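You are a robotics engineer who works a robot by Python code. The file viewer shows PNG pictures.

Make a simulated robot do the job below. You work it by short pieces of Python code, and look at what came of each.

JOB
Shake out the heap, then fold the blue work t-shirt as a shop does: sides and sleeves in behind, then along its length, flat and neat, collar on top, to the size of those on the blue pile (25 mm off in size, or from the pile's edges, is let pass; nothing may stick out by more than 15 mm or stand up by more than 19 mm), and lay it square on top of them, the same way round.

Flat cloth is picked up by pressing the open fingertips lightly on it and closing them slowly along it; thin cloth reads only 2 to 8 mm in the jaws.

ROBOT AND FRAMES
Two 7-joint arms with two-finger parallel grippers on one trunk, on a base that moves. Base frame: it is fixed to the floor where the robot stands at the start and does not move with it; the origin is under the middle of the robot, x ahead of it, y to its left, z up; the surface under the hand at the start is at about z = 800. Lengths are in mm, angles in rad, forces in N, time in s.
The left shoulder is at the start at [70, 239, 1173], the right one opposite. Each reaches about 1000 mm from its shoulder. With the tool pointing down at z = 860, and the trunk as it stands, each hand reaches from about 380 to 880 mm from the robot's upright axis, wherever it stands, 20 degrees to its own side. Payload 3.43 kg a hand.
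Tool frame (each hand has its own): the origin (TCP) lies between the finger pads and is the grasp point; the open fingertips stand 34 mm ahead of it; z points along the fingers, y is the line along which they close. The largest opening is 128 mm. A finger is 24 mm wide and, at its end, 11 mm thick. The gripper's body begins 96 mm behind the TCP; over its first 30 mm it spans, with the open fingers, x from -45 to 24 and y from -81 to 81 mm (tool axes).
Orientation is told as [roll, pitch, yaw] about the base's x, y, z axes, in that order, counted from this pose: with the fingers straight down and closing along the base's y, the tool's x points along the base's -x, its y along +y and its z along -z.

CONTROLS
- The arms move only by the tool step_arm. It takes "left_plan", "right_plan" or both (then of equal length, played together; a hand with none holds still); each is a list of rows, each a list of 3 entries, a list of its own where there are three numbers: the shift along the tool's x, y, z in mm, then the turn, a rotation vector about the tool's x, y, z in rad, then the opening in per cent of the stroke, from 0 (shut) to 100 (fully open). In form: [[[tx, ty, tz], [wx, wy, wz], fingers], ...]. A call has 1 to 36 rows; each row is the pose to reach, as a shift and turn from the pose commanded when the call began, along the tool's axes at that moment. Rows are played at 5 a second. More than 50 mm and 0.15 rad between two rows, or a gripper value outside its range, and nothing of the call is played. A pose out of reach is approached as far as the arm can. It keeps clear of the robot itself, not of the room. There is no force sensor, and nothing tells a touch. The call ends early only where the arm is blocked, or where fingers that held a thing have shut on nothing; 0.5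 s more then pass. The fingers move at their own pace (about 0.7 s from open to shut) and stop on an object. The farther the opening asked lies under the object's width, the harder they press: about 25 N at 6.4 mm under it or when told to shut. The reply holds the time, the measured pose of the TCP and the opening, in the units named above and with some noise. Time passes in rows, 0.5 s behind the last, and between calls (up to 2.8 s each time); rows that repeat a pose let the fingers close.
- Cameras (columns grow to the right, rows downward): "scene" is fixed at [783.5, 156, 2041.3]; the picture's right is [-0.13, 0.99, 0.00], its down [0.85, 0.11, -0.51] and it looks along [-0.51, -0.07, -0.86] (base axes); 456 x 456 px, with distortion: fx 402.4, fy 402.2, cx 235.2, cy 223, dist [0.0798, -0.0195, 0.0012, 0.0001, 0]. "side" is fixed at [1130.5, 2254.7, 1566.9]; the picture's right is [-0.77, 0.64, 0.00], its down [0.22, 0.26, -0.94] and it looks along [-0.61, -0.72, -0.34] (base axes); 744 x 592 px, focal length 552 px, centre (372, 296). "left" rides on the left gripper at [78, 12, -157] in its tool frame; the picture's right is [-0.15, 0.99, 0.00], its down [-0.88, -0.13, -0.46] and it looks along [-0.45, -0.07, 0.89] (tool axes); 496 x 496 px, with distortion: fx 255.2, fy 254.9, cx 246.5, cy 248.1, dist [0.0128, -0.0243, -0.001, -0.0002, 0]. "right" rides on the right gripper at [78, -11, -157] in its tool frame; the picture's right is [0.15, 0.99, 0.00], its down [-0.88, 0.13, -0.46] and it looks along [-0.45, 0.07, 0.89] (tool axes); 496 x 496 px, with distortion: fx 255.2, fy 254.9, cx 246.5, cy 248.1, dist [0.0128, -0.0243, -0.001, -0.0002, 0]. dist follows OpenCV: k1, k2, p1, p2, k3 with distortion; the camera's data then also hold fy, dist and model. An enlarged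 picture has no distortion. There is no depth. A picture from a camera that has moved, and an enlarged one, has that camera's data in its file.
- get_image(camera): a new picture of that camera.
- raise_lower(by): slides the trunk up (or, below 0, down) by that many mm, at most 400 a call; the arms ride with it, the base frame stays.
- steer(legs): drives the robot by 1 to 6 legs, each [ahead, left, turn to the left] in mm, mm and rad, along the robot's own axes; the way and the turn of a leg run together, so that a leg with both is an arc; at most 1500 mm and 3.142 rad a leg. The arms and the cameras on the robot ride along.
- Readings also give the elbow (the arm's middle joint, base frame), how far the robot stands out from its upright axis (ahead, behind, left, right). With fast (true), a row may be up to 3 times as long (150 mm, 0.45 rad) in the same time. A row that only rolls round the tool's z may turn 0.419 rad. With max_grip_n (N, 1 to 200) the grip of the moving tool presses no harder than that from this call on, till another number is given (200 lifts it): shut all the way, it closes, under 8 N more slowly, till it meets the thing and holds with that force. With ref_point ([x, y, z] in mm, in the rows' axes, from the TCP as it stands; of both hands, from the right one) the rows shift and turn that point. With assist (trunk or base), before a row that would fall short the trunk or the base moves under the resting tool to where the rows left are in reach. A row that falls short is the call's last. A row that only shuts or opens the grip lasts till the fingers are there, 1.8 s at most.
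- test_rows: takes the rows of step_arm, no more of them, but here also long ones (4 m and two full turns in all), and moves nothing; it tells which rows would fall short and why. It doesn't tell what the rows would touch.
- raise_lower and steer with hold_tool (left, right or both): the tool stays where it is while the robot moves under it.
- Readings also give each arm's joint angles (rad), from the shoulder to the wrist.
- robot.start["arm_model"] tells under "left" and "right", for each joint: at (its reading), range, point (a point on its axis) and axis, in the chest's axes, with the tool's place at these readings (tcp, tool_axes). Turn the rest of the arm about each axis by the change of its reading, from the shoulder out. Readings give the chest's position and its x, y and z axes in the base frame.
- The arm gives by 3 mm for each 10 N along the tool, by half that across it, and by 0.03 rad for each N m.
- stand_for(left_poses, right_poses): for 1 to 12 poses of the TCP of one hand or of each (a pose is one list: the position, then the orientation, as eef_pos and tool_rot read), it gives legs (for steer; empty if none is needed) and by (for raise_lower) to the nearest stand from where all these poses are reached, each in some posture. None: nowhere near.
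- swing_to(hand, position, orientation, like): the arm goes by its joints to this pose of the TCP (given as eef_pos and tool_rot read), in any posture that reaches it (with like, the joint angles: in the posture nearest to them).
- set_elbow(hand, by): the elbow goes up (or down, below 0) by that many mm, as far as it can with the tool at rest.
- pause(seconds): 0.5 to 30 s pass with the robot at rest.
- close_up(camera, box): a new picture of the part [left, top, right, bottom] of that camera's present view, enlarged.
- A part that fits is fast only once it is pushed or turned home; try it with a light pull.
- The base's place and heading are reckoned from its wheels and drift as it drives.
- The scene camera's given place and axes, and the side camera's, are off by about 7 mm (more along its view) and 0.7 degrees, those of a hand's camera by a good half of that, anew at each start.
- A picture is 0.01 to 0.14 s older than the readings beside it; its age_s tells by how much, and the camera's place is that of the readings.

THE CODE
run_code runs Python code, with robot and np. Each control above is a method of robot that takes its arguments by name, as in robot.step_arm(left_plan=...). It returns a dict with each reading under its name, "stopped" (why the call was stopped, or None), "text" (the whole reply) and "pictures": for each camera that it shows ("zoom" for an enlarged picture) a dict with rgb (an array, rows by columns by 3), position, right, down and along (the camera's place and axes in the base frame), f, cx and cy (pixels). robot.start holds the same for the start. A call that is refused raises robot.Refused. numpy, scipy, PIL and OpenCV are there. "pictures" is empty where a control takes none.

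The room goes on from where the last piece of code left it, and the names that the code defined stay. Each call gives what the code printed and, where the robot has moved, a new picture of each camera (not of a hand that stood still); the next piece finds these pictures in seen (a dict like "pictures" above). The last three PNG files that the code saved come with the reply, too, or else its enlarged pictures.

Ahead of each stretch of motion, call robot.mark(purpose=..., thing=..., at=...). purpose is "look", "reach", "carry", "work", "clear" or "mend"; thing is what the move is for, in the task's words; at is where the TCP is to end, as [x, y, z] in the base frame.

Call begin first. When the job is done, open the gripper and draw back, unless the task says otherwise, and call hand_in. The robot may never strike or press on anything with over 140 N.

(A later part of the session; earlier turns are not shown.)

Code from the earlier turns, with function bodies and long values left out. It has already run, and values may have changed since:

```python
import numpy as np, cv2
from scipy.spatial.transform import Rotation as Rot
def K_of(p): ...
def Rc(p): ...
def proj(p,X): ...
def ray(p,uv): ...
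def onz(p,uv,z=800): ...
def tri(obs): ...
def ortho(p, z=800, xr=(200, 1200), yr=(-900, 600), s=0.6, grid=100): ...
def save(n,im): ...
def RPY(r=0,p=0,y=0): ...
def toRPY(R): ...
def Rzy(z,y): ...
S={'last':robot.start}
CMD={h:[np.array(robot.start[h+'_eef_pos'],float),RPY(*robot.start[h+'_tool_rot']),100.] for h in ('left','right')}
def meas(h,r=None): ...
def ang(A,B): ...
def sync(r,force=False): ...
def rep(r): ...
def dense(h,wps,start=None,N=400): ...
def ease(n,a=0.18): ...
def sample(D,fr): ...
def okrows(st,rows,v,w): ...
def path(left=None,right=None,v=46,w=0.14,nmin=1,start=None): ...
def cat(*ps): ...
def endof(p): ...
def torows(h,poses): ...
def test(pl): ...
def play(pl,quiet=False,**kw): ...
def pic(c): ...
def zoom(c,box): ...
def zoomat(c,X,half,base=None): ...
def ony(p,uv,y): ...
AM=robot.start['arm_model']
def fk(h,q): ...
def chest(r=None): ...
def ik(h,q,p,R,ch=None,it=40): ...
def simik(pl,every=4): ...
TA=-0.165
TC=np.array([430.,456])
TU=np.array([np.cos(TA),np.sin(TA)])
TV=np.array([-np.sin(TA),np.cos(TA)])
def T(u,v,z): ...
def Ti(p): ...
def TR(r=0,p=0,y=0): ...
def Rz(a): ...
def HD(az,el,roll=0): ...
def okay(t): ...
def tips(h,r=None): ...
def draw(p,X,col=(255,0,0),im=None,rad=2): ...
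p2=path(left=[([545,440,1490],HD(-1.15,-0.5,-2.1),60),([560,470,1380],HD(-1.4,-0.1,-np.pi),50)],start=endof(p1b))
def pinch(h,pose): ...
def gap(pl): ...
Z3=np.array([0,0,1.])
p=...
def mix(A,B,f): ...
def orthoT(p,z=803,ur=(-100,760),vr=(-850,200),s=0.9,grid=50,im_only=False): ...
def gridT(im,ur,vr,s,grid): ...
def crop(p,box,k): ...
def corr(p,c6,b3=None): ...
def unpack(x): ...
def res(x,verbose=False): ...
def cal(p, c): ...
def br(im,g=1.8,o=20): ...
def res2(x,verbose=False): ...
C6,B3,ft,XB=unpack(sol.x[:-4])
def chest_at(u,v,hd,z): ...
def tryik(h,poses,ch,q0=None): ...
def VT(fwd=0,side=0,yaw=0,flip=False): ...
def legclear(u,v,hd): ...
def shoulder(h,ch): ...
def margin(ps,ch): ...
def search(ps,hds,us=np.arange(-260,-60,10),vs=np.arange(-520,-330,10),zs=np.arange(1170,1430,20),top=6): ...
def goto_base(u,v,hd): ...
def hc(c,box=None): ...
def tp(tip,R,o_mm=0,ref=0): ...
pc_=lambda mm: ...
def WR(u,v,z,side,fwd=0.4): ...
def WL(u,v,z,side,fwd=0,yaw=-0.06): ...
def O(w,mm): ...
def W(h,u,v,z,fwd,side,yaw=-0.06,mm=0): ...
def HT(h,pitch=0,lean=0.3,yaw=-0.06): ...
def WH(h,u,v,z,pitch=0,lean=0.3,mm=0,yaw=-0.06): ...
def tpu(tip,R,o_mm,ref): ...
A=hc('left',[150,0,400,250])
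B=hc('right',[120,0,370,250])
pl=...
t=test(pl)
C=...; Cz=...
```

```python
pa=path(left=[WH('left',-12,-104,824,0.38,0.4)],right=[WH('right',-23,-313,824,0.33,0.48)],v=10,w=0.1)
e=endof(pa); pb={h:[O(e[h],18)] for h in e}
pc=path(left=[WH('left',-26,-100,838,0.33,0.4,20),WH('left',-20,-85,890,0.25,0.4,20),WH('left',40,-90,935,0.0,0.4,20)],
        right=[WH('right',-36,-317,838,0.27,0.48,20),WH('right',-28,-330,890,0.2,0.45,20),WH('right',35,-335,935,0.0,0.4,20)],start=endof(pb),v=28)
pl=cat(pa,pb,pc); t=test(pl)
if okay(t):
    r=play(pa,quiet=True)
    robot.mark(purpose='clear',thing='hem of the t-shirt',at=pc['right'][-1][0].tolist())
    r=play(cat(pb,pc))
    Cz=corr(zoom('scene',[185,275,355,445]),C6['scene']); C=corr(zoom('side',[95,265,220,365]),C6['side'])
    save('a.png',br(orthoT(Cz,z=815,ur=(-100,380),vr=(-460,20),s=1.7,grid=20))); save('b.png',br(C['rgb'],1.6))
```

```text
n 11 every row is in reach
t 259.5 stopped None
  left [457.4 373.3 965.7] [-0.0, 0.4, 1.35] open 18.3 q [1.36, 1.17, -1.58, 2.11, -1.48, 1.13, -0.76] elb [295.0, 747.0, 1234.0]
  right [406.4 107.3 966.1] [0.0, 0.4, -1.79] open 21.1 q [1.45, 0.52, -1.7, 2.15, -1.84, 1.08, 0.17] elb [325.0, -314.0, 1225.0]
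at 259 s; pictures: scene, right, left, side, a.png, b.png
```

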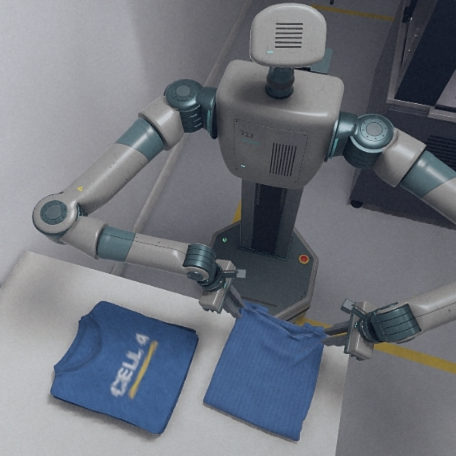

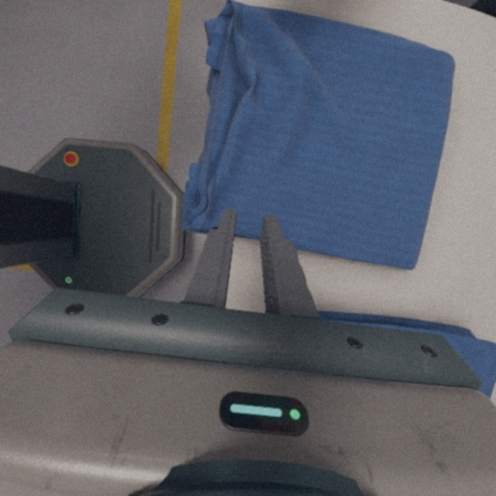

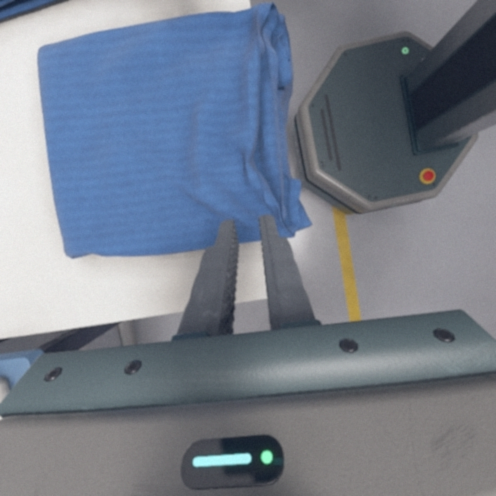

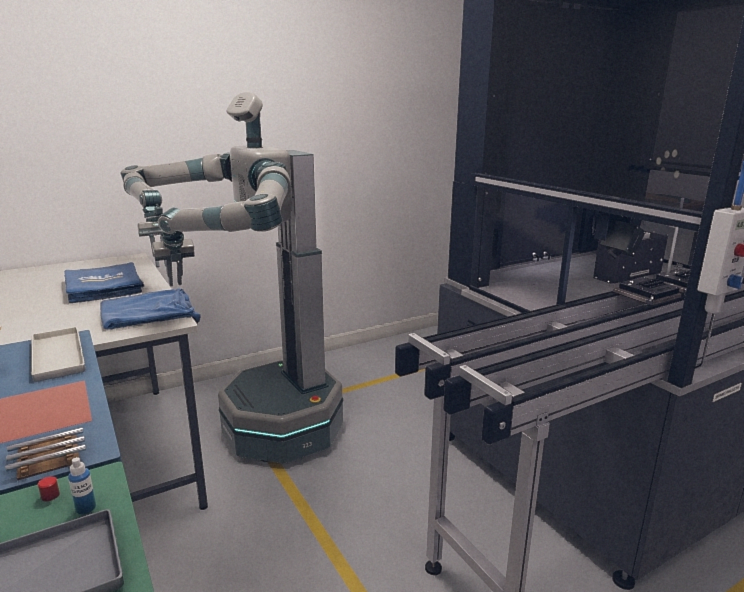

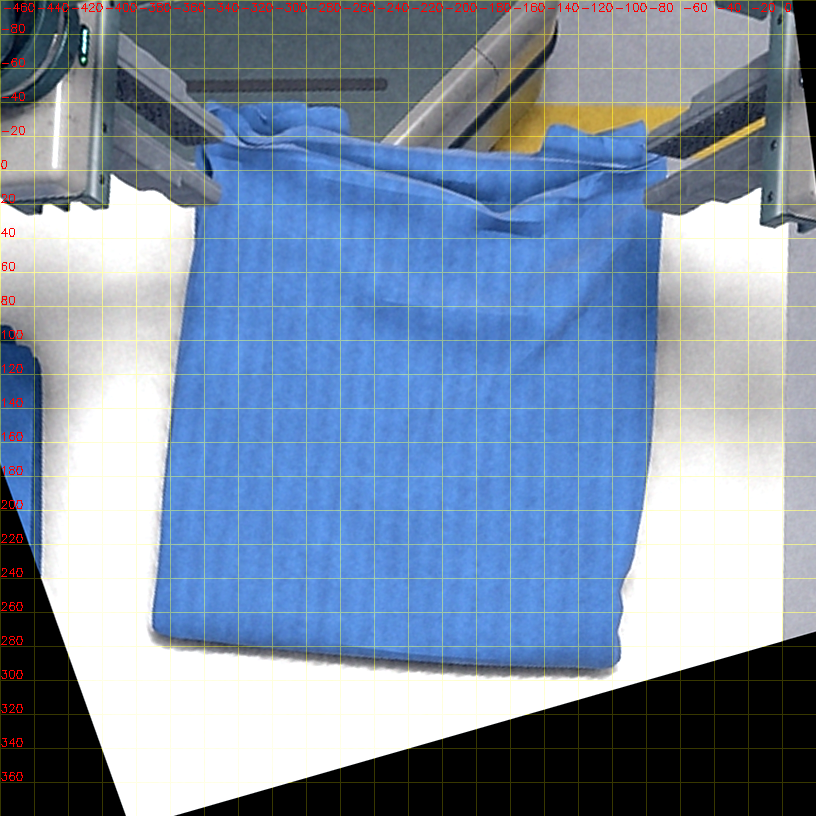

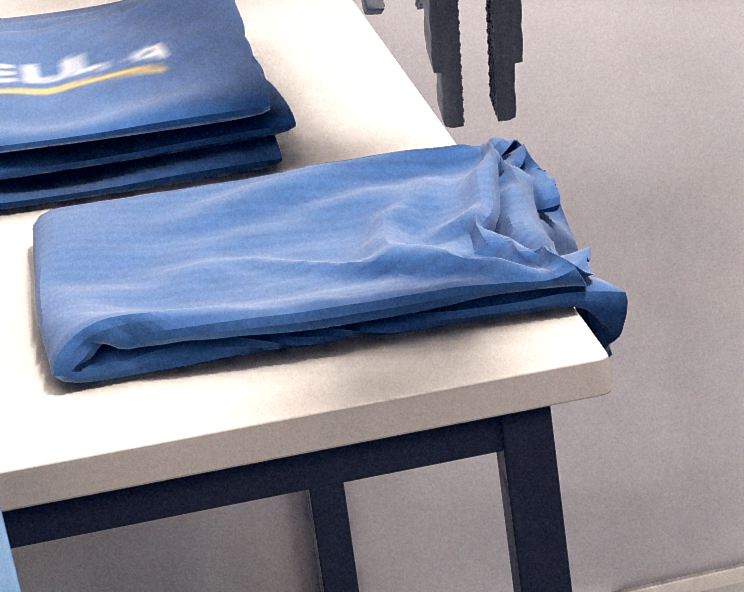

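```python
import inspect
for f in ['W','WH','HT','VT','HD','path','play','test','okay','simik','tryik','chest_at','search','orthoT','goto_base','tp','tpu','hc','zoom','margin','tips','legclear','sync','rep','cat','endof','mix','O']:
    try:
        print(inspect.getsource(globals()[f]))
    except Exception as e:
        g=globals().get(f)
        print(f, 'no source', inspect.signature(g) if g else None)
```

```text
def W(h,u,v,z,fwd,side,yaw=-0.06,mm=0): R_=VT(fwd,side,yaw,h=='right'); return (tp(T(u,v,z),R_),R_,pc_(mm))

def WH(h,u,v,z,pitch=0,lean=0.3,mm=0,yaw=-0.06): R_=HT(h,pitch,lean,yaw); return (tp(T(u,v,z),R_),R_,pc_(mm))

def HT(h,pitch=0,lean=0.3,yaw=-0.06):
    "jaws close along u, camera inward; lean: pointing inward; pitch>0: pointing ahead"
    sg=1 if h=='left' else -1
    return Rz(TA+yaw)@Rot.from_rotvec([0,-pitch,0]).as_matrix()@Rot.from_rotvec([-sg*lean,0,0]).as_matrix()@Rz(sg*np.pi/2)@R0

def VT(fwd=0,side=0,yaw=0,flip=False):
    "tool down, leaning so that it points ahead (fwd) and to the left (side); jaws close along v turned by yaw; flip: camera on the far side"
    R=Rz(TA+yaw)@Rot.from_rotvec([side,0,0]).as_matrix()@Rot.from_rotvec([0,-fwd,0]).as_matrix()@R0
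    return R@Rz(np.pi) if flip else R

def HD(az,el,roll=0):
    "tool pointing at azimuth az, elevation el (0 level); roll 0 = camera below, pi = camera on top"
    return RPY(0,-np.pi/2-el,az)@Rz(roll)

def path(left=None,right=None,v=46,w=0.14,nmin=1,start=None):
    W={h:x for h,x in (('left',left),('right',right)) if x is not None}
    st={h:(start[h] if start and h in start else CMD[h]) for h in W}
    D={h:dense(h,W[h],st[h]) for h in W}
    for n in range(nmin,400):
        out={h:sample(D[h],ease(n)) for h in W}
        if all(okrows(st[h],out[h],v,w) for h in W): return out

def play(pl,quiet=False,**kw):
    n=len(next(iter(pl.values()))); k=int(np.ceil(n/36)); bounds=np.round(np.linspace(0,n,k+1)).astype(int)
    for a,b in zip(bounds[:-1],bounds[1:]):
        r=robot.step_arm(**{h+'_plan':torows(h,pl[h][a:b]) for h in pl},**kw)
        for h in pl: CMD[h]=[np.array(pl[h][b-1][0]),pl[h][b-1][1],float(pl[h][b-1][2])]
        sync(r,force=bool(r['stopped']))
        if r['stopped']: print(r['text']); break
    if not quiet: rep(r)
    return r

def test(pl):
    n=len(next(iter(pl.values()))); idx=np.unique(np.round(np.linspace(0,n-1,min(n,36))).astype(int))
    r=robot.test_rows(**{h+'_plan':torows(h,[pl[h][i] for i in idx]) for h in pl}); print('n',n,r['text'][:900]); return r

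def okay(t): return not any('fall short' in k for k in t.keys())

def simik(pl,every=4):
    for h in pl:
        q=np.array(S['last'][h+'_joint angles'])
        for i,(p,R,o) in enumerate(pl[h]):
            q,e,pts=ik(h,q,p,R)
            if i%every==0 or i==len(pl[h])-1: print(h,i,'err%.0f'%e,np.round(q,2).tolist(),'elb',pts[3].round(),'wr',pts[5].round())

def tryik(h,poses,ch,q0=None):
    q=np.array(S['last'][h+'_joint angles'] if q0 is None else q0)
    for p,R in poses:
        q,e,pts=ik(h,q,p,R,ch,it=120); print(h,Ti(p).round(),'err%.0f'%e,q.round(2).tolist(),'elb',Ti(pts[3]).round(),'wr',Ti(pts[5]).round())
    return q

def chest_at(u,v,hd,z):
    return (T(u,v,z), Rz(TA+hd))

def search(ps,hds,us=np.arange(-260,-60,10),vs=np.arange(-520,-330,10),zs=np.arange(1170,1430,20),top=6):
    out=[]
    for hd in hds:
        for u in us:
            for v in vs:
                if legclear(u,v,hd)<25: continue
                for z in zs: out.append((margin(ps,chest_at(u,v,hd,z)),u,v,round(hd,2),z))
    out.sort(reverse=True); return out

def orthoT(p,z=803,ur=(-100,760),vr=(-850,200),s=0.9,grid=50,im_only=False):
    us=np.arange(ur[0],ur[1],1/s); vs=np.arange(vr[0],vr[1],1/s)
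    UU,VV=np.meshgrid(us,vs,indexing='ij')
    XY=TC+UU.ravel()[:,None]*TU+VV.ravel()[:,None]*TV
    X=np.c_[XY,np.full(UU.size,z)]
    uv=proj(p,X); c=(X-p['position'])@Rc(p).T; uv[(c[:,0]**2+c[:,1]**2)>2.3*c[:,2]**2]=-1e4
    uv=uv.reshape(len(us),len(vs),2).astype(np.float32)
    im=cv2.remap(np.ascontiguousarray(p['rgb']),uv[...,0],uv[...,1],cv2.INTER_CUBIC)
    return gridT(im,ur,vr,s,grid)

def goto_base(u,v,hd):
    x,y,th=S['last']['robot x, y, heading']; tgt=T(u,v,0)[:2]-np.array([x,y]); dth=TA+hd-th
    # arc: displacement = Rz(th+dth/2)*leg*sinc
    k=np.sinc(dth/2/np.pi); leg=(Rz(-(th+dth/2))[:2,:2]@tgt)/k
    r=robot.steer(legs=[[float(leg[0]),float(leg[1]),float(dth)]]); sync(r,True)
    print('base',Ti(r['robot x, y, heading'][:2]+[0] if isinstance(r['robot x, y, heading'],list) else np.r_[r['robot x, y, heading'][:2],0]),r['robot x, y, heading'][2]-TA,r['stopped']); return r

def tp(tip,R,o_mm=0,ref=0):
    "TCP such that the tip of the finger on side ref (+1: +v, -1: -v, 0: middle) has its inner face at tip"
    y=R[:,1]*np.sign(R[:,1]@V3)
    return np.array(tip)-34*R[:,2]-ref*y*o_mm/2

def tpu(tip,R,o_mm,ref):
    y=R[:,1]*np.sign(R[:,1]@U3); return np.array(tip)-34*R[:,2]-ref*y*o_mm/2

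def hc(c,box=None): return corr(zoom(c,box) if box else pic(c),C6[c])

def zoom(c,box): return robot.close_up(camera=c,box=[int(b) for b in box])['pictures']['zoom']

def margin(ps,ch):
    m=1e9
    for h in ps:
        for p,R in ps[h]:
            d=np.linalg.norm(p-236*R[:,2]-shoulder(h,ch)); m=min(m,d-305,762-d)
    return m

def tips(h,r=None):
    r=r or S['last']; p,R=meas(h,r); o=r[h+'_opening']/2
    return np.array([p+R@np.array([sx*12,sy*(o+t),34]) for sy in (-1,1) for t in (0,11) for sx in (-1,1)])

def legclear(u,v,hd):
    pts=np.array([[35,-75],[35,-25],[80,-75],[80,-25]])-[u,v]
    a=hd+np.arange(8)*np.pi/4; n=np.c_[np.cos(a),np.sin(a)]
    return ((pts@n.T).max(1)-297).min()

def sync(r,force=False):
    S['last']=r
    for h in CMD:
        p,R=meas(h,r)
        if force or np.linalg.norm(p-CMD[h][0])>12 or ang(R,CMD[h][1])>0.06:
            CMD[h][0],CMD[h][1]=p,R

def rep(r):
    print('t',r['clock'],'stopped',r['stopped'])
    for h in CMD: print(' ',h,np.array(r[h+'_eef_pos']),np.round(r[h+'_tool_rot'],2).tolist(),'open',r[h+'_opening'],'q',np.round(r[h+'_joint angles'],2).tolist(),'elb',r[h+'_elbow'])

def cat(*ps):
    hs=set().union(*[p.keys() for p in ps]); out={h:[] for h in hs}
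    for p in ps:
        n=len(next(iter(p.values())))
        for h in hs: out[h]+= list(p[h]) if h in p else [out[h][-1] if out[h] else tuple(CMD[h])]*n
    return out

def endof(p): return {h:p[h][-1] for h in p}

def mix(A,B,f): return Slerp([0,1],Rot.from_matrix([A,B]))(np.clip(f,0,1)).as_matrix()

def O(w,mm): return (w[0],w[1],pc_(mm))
at 259 s; pictures: none, as the robot has not moved
```

```python
p=zoom('scene',[185,275,355,445]); save('a_scene',br(p['rgb'],0.7) if True else p['rgb'])
p2=zoom('side',[95,265,220,365]); save('a_side',br(p2['rgb'],0.7))
pl_=pic('left'); pr_=pic('right')
save('a_hands',np.hstack([br(pl_['rgb'],0.7),br(pr_['rgb'],0.7)]))
```

```text
Traceback (most recent call last):
  File "code94", line 1, in <module>
    p=zoom('scene',[185,275,355,445]); save('a_scene',br(p['rgb'],0.7) if True else p['rgb'])
                                       ~~~~^^^^^^^^^^^^^^^^^^^^^^^^^^^^^^^^^^^^^^^^^^^^^^^^^^
  File "code2", line 49, in save
    def save(n,im): Image.fromarray(np.ascontiguousarray(im)).save(n)
                    ~~~~~~~~~~~~~~~~~~~~~~~~~~~~~~~~~~~~~~~~~~~~~~^^^
ValueError: unknown file extension:
at 259 s; pictures: 351_zoom.png
```

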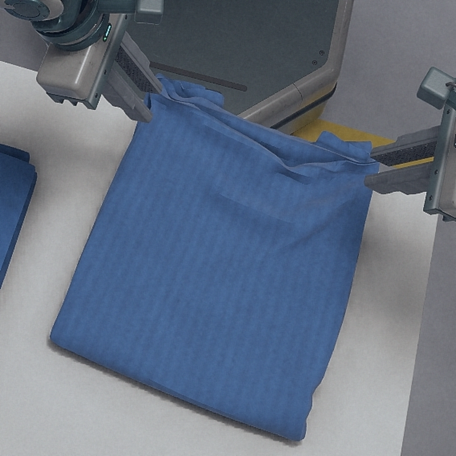

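```python
p2=zoom('side',[95,265,220,365]); save('a_side.png',br(p2['rgb'],0.7))
pl_=pic('left'); pr_=pic('right')
save('a_hands.png',np.hstack([br(pl_['rgb'],0.7),br(pr_['rgb'],0.7)]))
ps_=pic('scene'); pd_=pic('side')
save('a_all.png',np.hstack([np.pad(ps_['rgb'],((0,136),(0,0),(0,0))),pd_['rgb']]))
```

```text
at 259 s; pictures: a_side.png, a_hands.png, a_all.png
```

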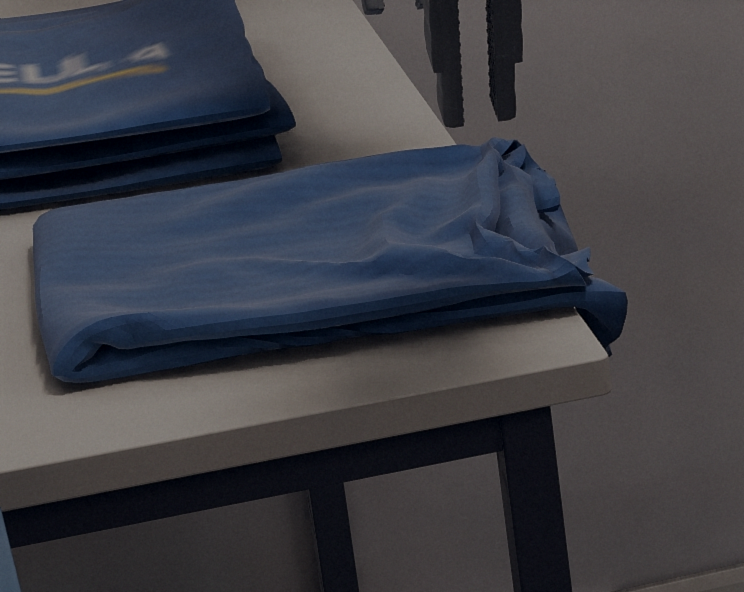

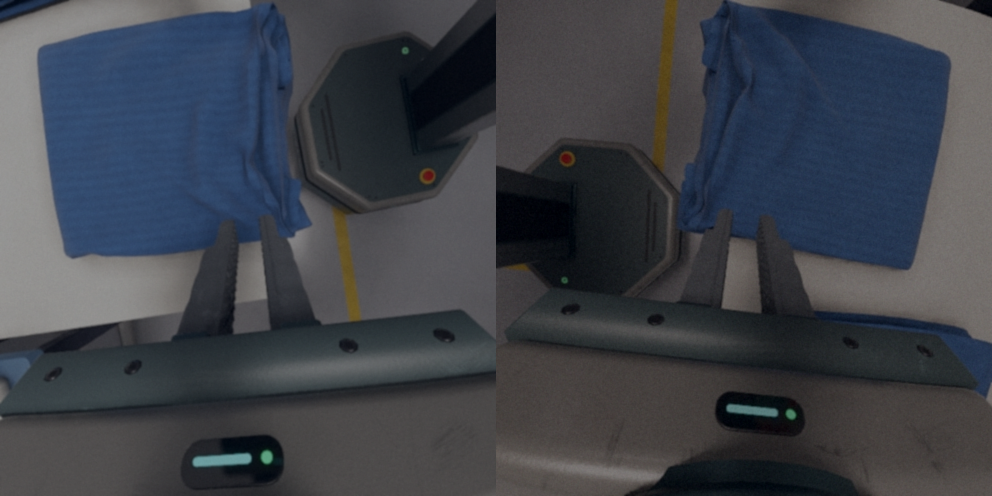

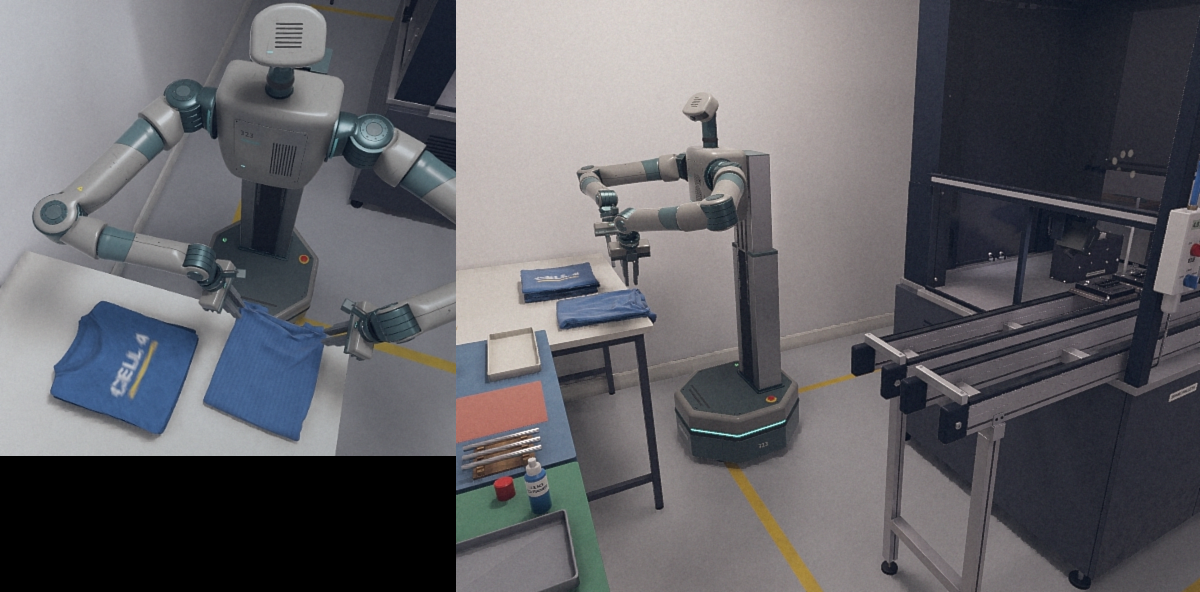

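```python
a=hc('left',[130,0,390,260]); b=hc('right',[110,0,370,260])
save('a_hands.png',np.hstack([cv2.resize(br(a['rgb'],1.4),(760,760),interpolation=cv2.INTER_CUBIC),cv2.resize(br(b['rgb'],1.6),(760,760),interpolation=cv2.INTER_CUBIC)]))
c=corr(zoom('side',[150,280,210,330]),C6['side']); save('a_side.png',br(c['rgb'],1.5))
d=corr(zoom('scene',[235,295,335,365]),C6['scene']); save('a_sc.png',cv2.resize(br(d['rgb'],1.3),None,fx=2,fy=2,interpolation=cv2.INTER_CUBIC))
```

```text
at 259 s; pictures: a_hands.png, a_side.png, a_sc.png
```

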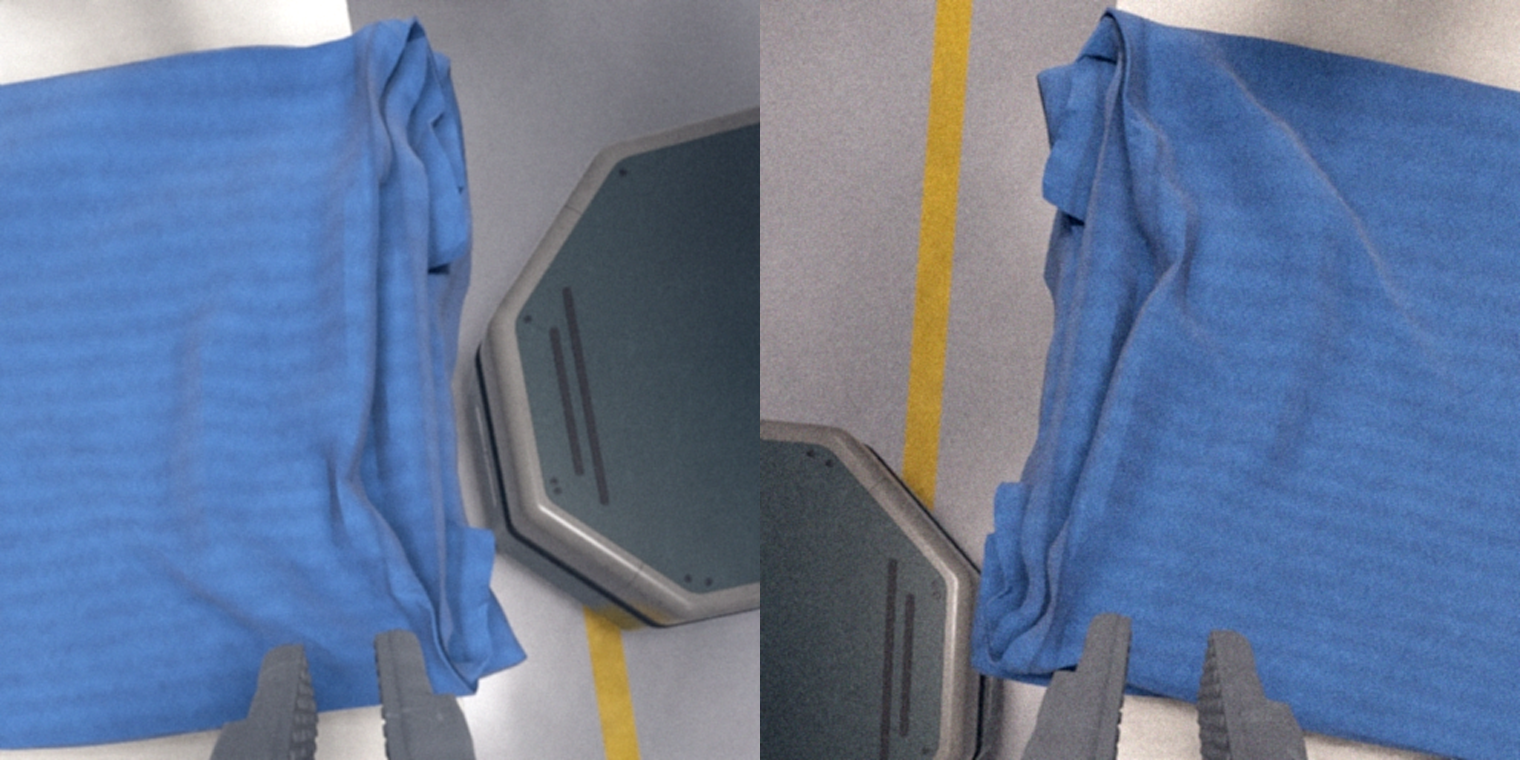

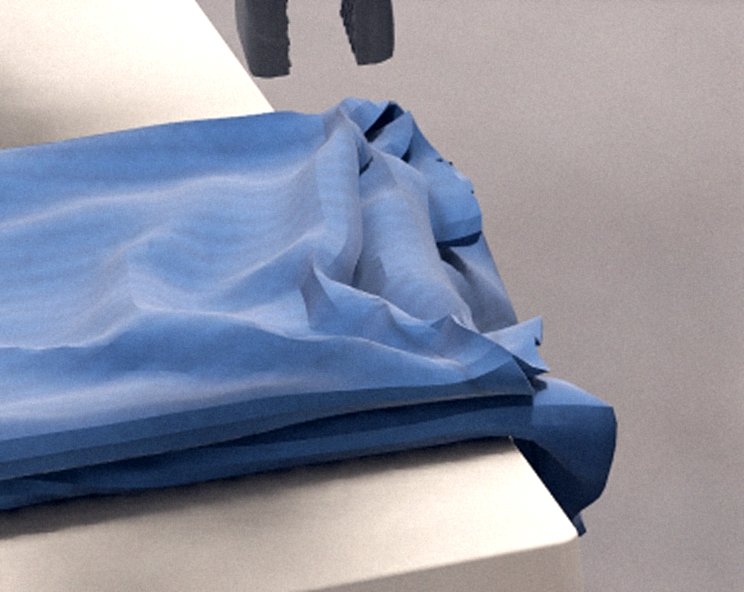

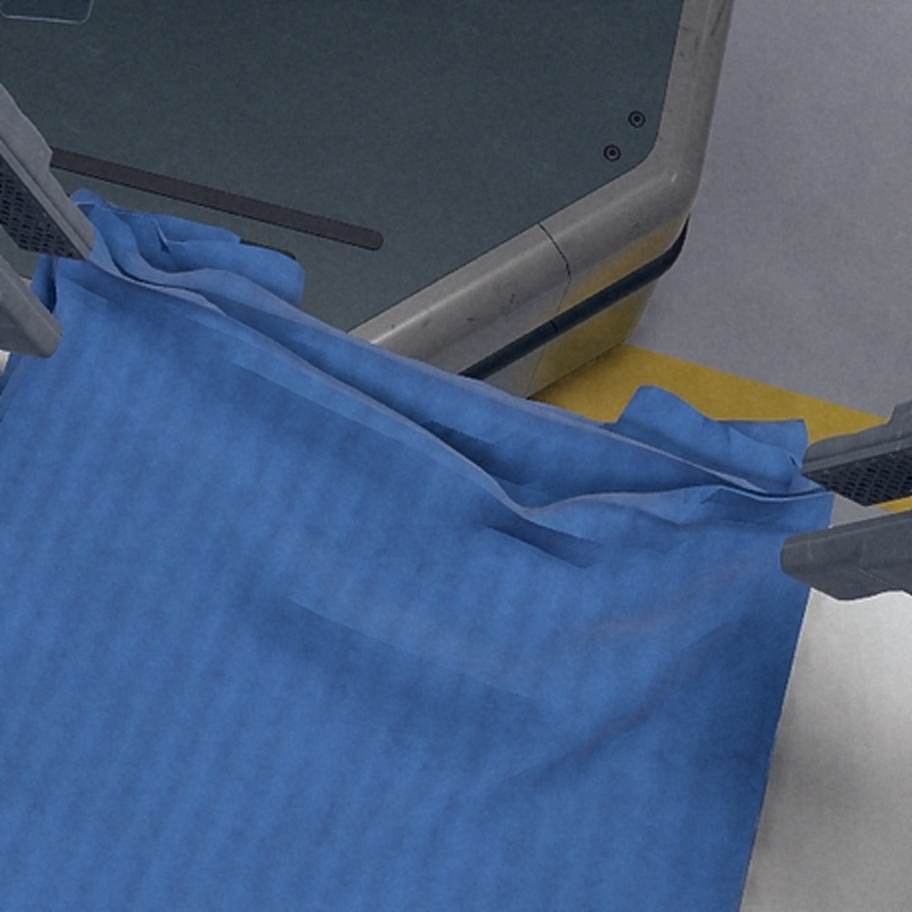

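```python
def avgpic(c,box=None,n=6):
    ps=[hc(c,box) for _ in range(n)]
    p=dict(ps[0]); p['rgb']=np.mean([q['rgb'].astype(np.float32) for q in ps],0); return p
def orthoF(p,z,ur,vr,s):
    us=np.arange(ur[0],ur[1],1/s); vs=np.arange(vr[0],vr[1],1/s)
    UU,VV=np.meshgrid(us,vs,indexing='ij')
    XY=TC+UU.ravel()[:,None]*TU+VV.ravel()[:,None]*TV
    uv=proj(p,np.c_[XY,np.full(UU.size,z)]).reshape(len(us),len(vs),2).astype(np.float32)
    return cv2.remap(np.ascontiguousarray(p['rgb']).astype(np.float32),uv[...,0],uv[...,1],cv2.INTER_LINEAR)
def sweep(ps,ur,vr,zs,s=1,win=10,hp=5):
    sc=[]
    for z in zs:
        ims=[]
        for p in ps:
            g=np.log(orthoF(p,z,ur,vr,s).sum(2)+10); g=cv2.GaussianBlur(g,(0,0),1.0*s)-cv2.GaussianBlur(g,(0,0),hp*s)
            g=g/np.sqrt(cv2.GaussianBlur(g*g,(0,0),win*s)+1e-7); ims.append(g)
        sc.append(np.mean([cv2.GaussianBlur(ims[i]*ims[j],(0,0),win*s) for i in range(len(ims)) for j in range(i)],0))
    sc=np.array(sc); return np.array(zs)[sc.argmax(0)],sc.max(0)
A=avgpic('left',[20,0,330,310]); B=avgpic('right',[160,0,470,310]); C=avgpic('scene',[195,290,345,440])
ur=(-60,320); vr=(-390,-50)
H,Q=sweep([A,B,C],ur,vr,np.arange(795,860,1.0))
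import matplotlib
```

```text
Traceback (most recent call last):
  File "code97", line 22, in <module>
    import matplotlib
ModuleNotFoundError: No module named 'matplotlib'
at 259 s; pictures: 376_zoom.png, 377_zoom.png, 378_zoom.png
```

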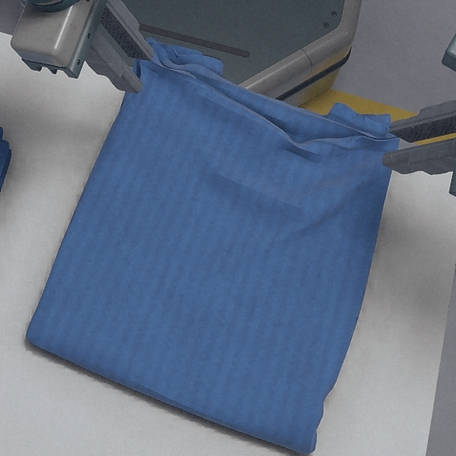

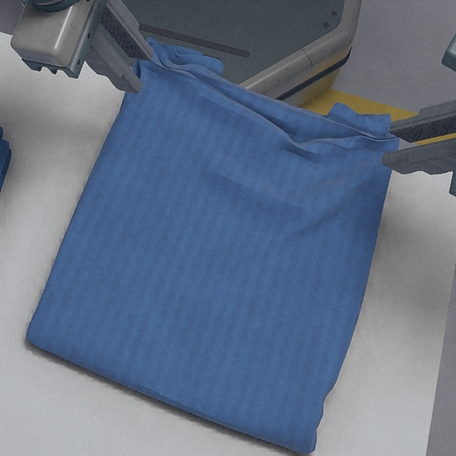

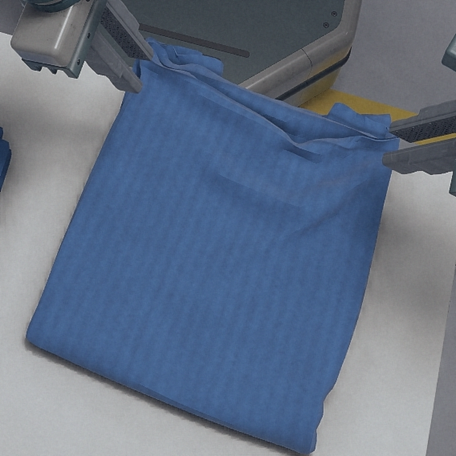

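```python
def showH(H,Q,ur,vr,lo=800,hi=850,name='H.png',ref=None,step=20):
    im=cv2.applyColorMap(np.clip((H-lo)/(hi-lo)*255,0,255).astype(np.uint8),cv2.COLORMAP_JET)[...,::-1].copy()
    im[Q<0.2]//=3
    if ref is not None: im=np.hstack([im,br(ref,1.5)])
    save(name,cv2.resize(im,None,fx=2,fy=2,interpolation=cv2.INTER_NEAREST))
    print('   v:',' '.join('%4d'%v for v in np.arange(vr[0],vr[1],step)))
    for i in range(0,H.shape[0],step): print('%5d'%(ur[0]+i),' '.join(('%4d'%(H[i,j]-800) if Q[i,j]>0.2 else '   .') for j in range(0,H.shape[1],step)))
showH(H,Q,ur,vr,ref=orthoF(C,825,ur,vr,1))
```

```text
v: -390 -370 -350 -330 -310 -290 -270 -250 -230 -210 -190 -170 -150 -130 -110  -90  -70
  -60    .    .    .    .    .    .    .    .   51    .   42    .    .   41    .    .    .
  -40    .    .    .    .    .    .    .    .    .    .    .    .    .    .    .    .    .
  -20    .    .    .   31    4   17   22   21    .    .    .    .    .    .    .    .    .
    0    .    .    .   29   29   36   39   36   30   28   23    .   16   16   19    .    .
   20    .    .    .    .    8   10   39   39   36   31   31   26   19   18   22    .    .
   40    .    .    .    9   10   12   12    9    8   38   36   27   24   22    .    .   47
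   60   10    .    .   11   11   13   13   11   39   37   38   41   -5    .   35   28   23
   80    .    .   31   12   11   11   53   10   42   43   44   46   -1   31    .    .   22
  100    .    .   30   13   11    9    5    3   33   34   37   39    1   27    .    .   22
  120    .   22   -4   14   10    7   51    2   34   34   36   51   -5   41    .   26   22
  140    .   22   -5   14   10    6    4    3   34   35   36   37   38   42   45   27   22
  160    .   23   -5   13   11    6    4    3   35   36   36   37   38   41   59   27   22
  180    .   23   26   11   10   53    4    4   37   39   38   37   37    .   59   28   23
  200    .   23   10    9    9   55    4    5   36   38   38   37   38   59    .   26    .
  220   -5   -5   11   11    8    7    5    4   36   38   38   39   41   47   -5   26    .
  240   19   22   12   12   11    9    8    5    4   39   40   43   45   -5    .   29    .
  260   20   22   30   36   48   48   44   51   51   59   45    .    .   -5   32   30    .
  280    .    7    7    7    7    7    7    7    7    7    .    .    .    .    .    .   49
  300    .    .    .    .    6    6    7    7    7    8    8    8    8   43   45   47    .
at 259 s; pictures: H.png
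```

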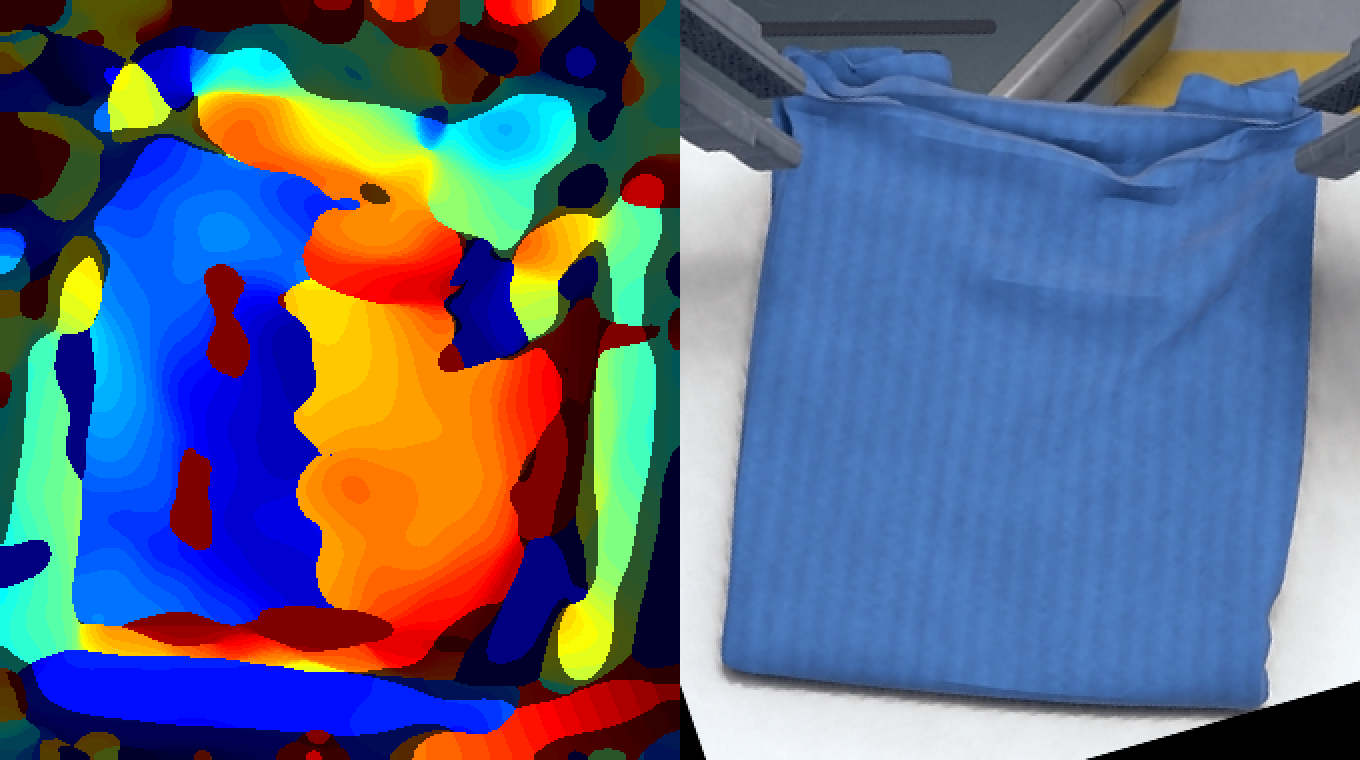

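```python
H,Q=sweep([A,B],ur,vr,np.arange(810,835,0.5),win=8)
showH(H,Q,ur,vr,lo=805,hi=840,ref=np.hstack([orthoF(A,822,ur,vr,1),orthoF(B,822,ur,vr,1)]))
sa=a['rgb'].shape[0]/760; 
def tr(name,*obs):
    r=tri(list(obs)); 
    X=r[0] if isinstance(r,tuple) else r
    print(name,Ti(X).round(), [np.round(proj(p,X[None])[0]-uv,1).tolist() for p,uv in obs])
tr('peak',(a,np.array([348,484])*sa),(b,np.array([1172-760,268])*sa),(d,np.array([523,516])/2),(c,np.array([315,262])))
tr('flapL',(a,np.array([494,532])*sa),(b,np.array([1043-760,196])*sa),(d,np.array([642,387])/2),(c,np.array([541,318])))
tr('hemL',(a,np.array([476,693])*sa),(b,np.array([1112-760,8])*sa),(c,np.array([532,385])))
tr('shL',(a,np.array([526,657])*sa),(b,np.array([1037-760,75])*sa),(d,np.array([805,421])/2),(c,np.array([614,408])))
```

```text
v: -390 -370 -350 -330 -310 -290 -270 -250 -230 -210 -190 -170 -150 -130 -110  -90  -70
  -60    .    .    .    .    .    .    .   21   24   34   34   34   18   34   30    .    .
  -40    .    .    .    .    .   10    .    .    .    .    .    .    .    .    .    .    .
  -20    .    .    .   31   29   19   34   34    .   25    .    .    .    .    .    .    .
    0    .    .    .    .   34    .   34   34   34   34   34   25   18   16    .   23   26
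   20    .    .   24    .   23   26   27   28   34   34   34   34   20   21   27    .    .
   40    .    .   26   25   24   28   28   25   24   10    .   34   24   23    .   29   27
   60   16    .   26   11   25   12   28   28   24   22   21   25   27   24   34   30   28
   80   15    .    .   12   26   27   24    .   30   29   30   31   20   34    .    .    .
  100    .    .    .   13   27   26   22   19   33   34   34   25   34   29   29   31    .
  120    .   20   20   15   10   23   22   19   18   18   21   25    .   25   29   28   26
  140    .   20   23   15   30   22   22   20   19   20   34   22   22   25   10   28   26
  160    .   21   12   13   28   22   22   19   20   21   20   20   21   25   30   28   26
  180    .   21   10   26   27   23   21   21   21   23   21   20   20   26   12   29   27
  200    .   21   10   26   25   23   21   21   22   23   22   20   22   28   13   31    .
  220   17   20   10   28   27   26   23   21   20   21   22   21   23   10   34   31    .
  240   17   20   12   12   12   10   26   23   21   23   24   24   28   13   34   33    .
  260    .   21   31   34   34   34   34   34   34   24   10   28   13   16   33   33    .
  280    .    .   15   16   17   19   24   26   28   30   33   30   14    .   27   28    .
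  300    .    .    .    .    .    .    .    .    .    .    .    .    .    .    .    .    .
peak [  31. -169.  828.] [[-0.7, 1.3], [3.8, -2.4], [-3.3, -3.6], [4.5, 2.2]]
flapL [ -29. -138.  809.] [[0.6, 4.6], [0.9, 0.8], [-3.3, -2.6], [-1.9, -2.0]]
hemL [ -7. -69. 815.] [[0.9, 6.5], [-3.6, 8.3], [-8.1, -7.2]]
shL [-36. -81. 796.] [[2.1, 4.4], [2.1, 2.5], [-3.2, -1.6], [-0.4, -2.7]]
at 259 s; pictures: none, as the robot has not moved
```

```python
Z0={}
for h in ('left','right'):
    p0,R0_,pts0,ax0=fk(h,np.zeros(7)); Z0[h]=(p0,R0_,pts0,ax0)
    print(h,p0.round(),R0_.round(2).tolist()); print(pts0.round().tolist()); print(ax0.round(2).tolist())
```

```text
left [   69.   239. -1000.] [[-1.0, -0.0, 0.0], [-0.0, 1.0, 0.0], [-0.0, 0.0, -1.0]]
[[66.0, 163.0, 1.0], [66.0, 239.0, 1.0], [66.0, 239.0, -128.0], [100.0, 239.0, -428.0], [68.0, 239.0, -536.0], [68.0, 239.0, -764.0], [69.0, 239.0, -819.0]]
[[0.0, -1.0, -0.0], [1.0, -0.0, 0.0], [-0.0, -0.0, 1.0], [0.0, -1.0, -0.0], [-0.0, -0.0, 1.0], [0.0, -1.0, -0.0], [-0.0, -0.0, 1.0]]
right [   69.  -240. -1000.] [[-1.0, 0.0, 0.0], [0.0, 1.0, 0.0], [-0.0, 0.0, -1.0]]
[[66.0, -164.0, 1.0], [66.0, -240.0, 1.0], [66.0, -240.0, -128.0], [100.0, -240.0, -428.0], [68.0, -240.0, -535.0], [68.0, -240.0, -764.0], [69.0, -240.0, -819.0]]
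[[0.0, -1.0, -0.0], [-1.0, 0.0, -0.0], [0.0, 0.0, -1.0], [0.0, -1.0, -0.0], [0.0, 0.0, -1.0], [0.0, -1.0, -0.0], [0.0, 0.0, -1.0]]
at 259 s; pictures: none, as the robot has not moved
```

```python
RG=np.array(AM['left']['range'])
def Rv(ax,a): return Rot.from_rotvec(np.outer(np.atleast_1d(a),ax)).as_matrix()
PSI=np.linspace(-np.pi,np.pi,60,endpoint=False)
UP=np.array([34,0,-428.6]); FO=np.array([-32,0,-336.])
_q4=np.linspace(0.18,2.513,200); _d=np.linalg.norm(UP+Rv([0,-1,0],_q4)@FO,axis=1)
def allik(h,p,R,ch):
    "all postures: q (n,7), elbow (n,3), wrist, margin to the joint limits"
    c,A=ch; sg=1 if h=='left' else -1; Sh=np.array([65.7,sg*239.4,0.6])
    Rl=A.T@R; Wv=A.T@(p-c)-236*Rl[:,2]-Sh; d=np.linalg.norm(Wv)
    if d>_d[0] or d<_d[-1]: return None
    q4=np.interp(d,_d[::-1],_q4[::-1]); R4=Rv([0,-1,0],q4)[0]; w=UP+R4@FO
    e1=w/d; e2=UP-e1*(UP@e1); e2/=np.linalg.norm(e2); E=np.c_[e1,e2,np.cross(e1,e2)]
    f1=Wv/d; f2=np.array([-0.3,sg*1.,-0.2]); f2=f2-f1*(f2@f1); f2/=np.linalg.norm(f2); F=np.c_[f1,f2,np.cross(f1,f2)]
    Rs=Rv(f1,PSI)@F@E.T
    # Rs=Ry(a)Rx(b)Rz(c)
    b=np.arcsin(np.clip(-Rs[:,1,2],-1,1)); a=np.arctan2(Rs[:,0,2],Rs[:,2,2]); cc=np.arctan2(Rs[:,1,0],Rs[:,1,1])
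    Rw=np.transpose(Rs@R4,(0,2,1))@Rl@np.diag([-1,1,-1.])
    bb=np.arccos(np.clip(Rw[:,2,2],-1,1)); aa=np.arctan2(Rw[:,1,2],Rw[:,0,2]); c2=np.arctan2(Rw[:,2,1],-Rw[:,2,0])
    wrap=lambda x:(x+np.pi)%(2*np.pi)-np.pi
    q1=-a; q1=np.where(q1<-2.2,q1+2*np.pi,q1)
    out=[]
    for br_ in (0,1):
        out.append(np.c_[q1,sg*b,cc,np.full(len(PSI),q4),wrap(aa+np.pi*br_),-bb*(1-2*br_),wrap(c2+np.pi*br_)])
    q=np.stack(out)
    m=np.minimum(q-RG[:,0],RG[:,1]-q).min(2)
    el=(Rs@UP+Sh)@A.T+c
    return q,el,p-236*R[:,2],m
for h in CMD:
    r=allik(h,*meas(h),chest()); q=r[0].reshape(-1,7); i=np.abs(q-S['last'][h+'_joint angles']).max(1).argmin(); print(h,q[i].round(2),np.round(S['last'][h+'_joint angles'],2),i)
def GR(h,alpha,rho,delta,yaw):
    """tool holding the package corner. yaw: table heading of the direction the back of the hanging package faces (0 at pick, -pi/2 over the pile)
    rho: -pi/2 flat face down, 0 hanging, +pi/2 flat face up; delta: wing angle; alpha: angle in the cloth from its long axis"""
    Y=Rz(TA+yaw); f=Y[:,0]; l=Y[:,1]; sg=1 if h=='left' else -1
    a=-f*np.sin(rho)-Z3*np.cos(rho); n=-f*np.cos(rho)+Z3*np.sin(rho); i=-sg*l
    i2=i*np.cos(delta)-n*np.sin(delta)
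    z=np.cos(alpha)*a+np.sin(alpha)*i2; x=-np.sin(alpha)*a+np.cos(alpha)*i2
    return np.c_[x,np.cross(z,x),z]
def segd(P,a,b):
    t=np.clip(((P-a)*(b-a)).sum(-1)/((b-a)**2).sum(-1),0,1); return np.linalg.norm(P-a-t[...,None]*(b-a),axis=-1)
def boxd(P,lo,hi): return np.linalg.norm(np.maximum(0,np.maximum(np.array(lo)-P,P-np.array(hi))),axis=-1)
def TiN(P): return np.stack([(P[...,:2]-TC)@TU,(P[...,:2]-TC)@TV,P[...,2]],-1)
def armscore(h,p,R,ch):
    r=allik(h,p,R,ch)
    if r is None: return None
    q,el,wr,m=r; sh=shoulder(h,ch); t=np.linspace(0,1,5)[:,None,None]
    pts=np.concatenate([sh+(el-sh)*(0.5+0.5*t),el+(wr-el)*t,np.broadcast_to(wr+(p-100*R[:,2]-wr)*t,(5,)+el.shape)])
    L=(pts-ch[0])@ch[1]
    cl=np.minimum(np.minimum(boxd(L,[-70,-165,-270],[185,165,90]),boxd(L,[-30,-90,90],[170,90,420])),boxd(L,[-110,-100,-1200],[110,100,0]))-60
    Tt=TiN(pts); cl=np.minimum(cl,np.minimum(708-Tt[...,0],Tt[...,1]+1095)-60); cl=np.minimum(cl,boxd(Tt[:10],[0,-1095,700],[708,0,860]).min(0)-60)
    return q,el,wr,np.minimum(m,cl.min(0)[None]/250)
def chain(h,poses,ch,maxstep=0.9):
    "best continuous chain of postures: returns the least margin, qs, elbows"
    rs=[armscore(h,p,R,c) for (p,R),c in zip(poses,ch if isinstance(ch,list) else [ch]*len(poses))]
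    if any(r is None for r in rs): return -9,None,None
    Qs=[r[0].reshape(-1,7) for r in rs]; Ms=[r[3].ravel() for r in rs]
    best=Ms[0].copy(); back=[]
    for k in range(1,len(rs)):
        D=np.abs(Qs[k][:,None]-Qs[k-1][None]).max(2); c=np.where(D<maxstep,best[None]-1e-3*D,-5); j=c.argmax(1); back.append(j); best=np.minimum(c.max(1),Ms[k])+1e-3*Ms[k]
    i=best.argmax(); sc=best[i]; idx=[i]
    for j in back[::-1]: idx.append(j[idx[-1]])
    idx=idx[::-1]
    return sc,np.array([Q[i] for Q,i in zip(Qs,idx)]),np.array([r[1][i%len(PSI)] for r,i in zip(rs,idx)])
print(GR('left',1.05,-np.pi/2,0,0).round(2), np.linalg.det(GR('left',1.05,-np.pi/2,0,0)))
D_=np.radians
def drape(h,al0,al1,d0,d1,rho1=70):
    u=329 if h=='left' else 133; out=[]
    for f,(hh,tr_) in zip([0,0.3,0.55,0.8,1],[(305,0),(240,105),(150,190),(70,252),(20,285)]):
        R=GR(h,D_(al0+(al1-al0)*f),D_(rho1*f),D_(d0+(d1-d0)*f),-np.pi/2); out.append((T(u,-446-tr_,858+hh)-34*R[:,2],R))
    return out
import time,itertools
t0=time.time(); res=[]
for hd in (0,-0.3,-0.6,-0.9,-1.2):
  for u in (-330,-270,-210,-160):
    for v in (-330,-400,-470,-540,-610,-680):
      if legclear(u,v,hd)<25: continue
      for z in (1200,1320,1440):
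        ch=chest_at(u,v,hd,z); s={}
        for h in CMD:
            s[h]=max((chain(h,drape(h,35,55,d0,d1),ch)[0],d0,d1) for d0,d1 in ([(30,40),(50,55),(0,40)] if h=='left' else [(30,30),(0,30),(-30,30)]))
        res.append((round(min(s['left'][0],s['right'][0]),2),u,v,hd,z,np.round(s['left'],2).tolist(),np.round(s['right'],2).tolist()))
res.sort(reverse=True); print(time.time()-t0)
for r in res[:14]: print(r)
```

```text
left [ 1.3  1.2 -1.5  2.1 -1.5  1.2 -0.8] [ 1.4  1.2 -1.6  2.1 -1.5  1.1 -0.8] 92
right [ 0.4 -0.7 -0.1  2.1 -2.7  2.4  1.7] [ 1.4  0.5 -1.7  2.1 -1.8  1.1  0.2] 108
[[-0.9 -0.   0.3]
 [-0.3  0.  -0.9]
 [ 0.  -1.  -0. ]] 0.9999999999999994
11.632365703582764
(np.float64(0.13), -270, -400, -0.9, 1200, [0.13, 50.0, 55.0], [0.13, -30.0, 30.0])
(np.float64(0.11), -210, -330, -0.9, 1200, [0.33, 50.0, 55.0], [0.11, -30.0, 30.0])
(np.float64(0.1), -210, -330, -0.9, 1320, [0.27, 50.0, 55.0], [0.1, -30.0, 30.0])
(np.float64(0.09), -270, -330, -1.2, 1320, [0.29, 50.0, 55.0], [0.09, -30.0, 30.0])
(np.float64(0.09), -270, -330, -1.2, 1200, [0.26, 50.0, 55.0], [0.09, -30.0, 30.0])
(np.float64(0.08), -270, -400, -0.9, 1320, [0.16, 50.0, 55.0], [0.08, -30.0, 30.0])
(np.float64(0.08), -330, -400, -0.9, 1200, [0.15, 50.0, 55.0], [0.08, -30.0, 30.0])
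(np.float64(0.06), -330, -540, -0.6, 1200, [0.24, 50.0, 55.0], [0.06, -30.0, 30.0])
(np.float64(0.04), -270, -400, -1.2, 1200, [0.27, 50.0, 55.0], [0.04, -30.0, 30.0])
(np.float64(0.03), -270, -470, -0.9, 1200, [0.15, 30.0, 40.0], [0.03, -30.0, 30.0])
(np.float64(0.03), -330, -330, -1.2, 1200, [0.21, 50.0, 55.0], [0.03, -30.0, 30.0])
(np.float64(0.03), -330, -470, -0.9, 1200, [0.21, 50.0, 55.0], [0.03, -30.0, 30.0])
(np.float64(0.02), -210, -330, -1.2, 1440, [0.26, 50.0, 55.0], [0.02, -30.0, 30.0])
(np.float64(0.02), -210, -330, -1.2, 1320, [0.22, 50.0, 55.0], [0.02, -30.0, 30.0])
at 259 s; pictures: none, as the robot has not moved
```

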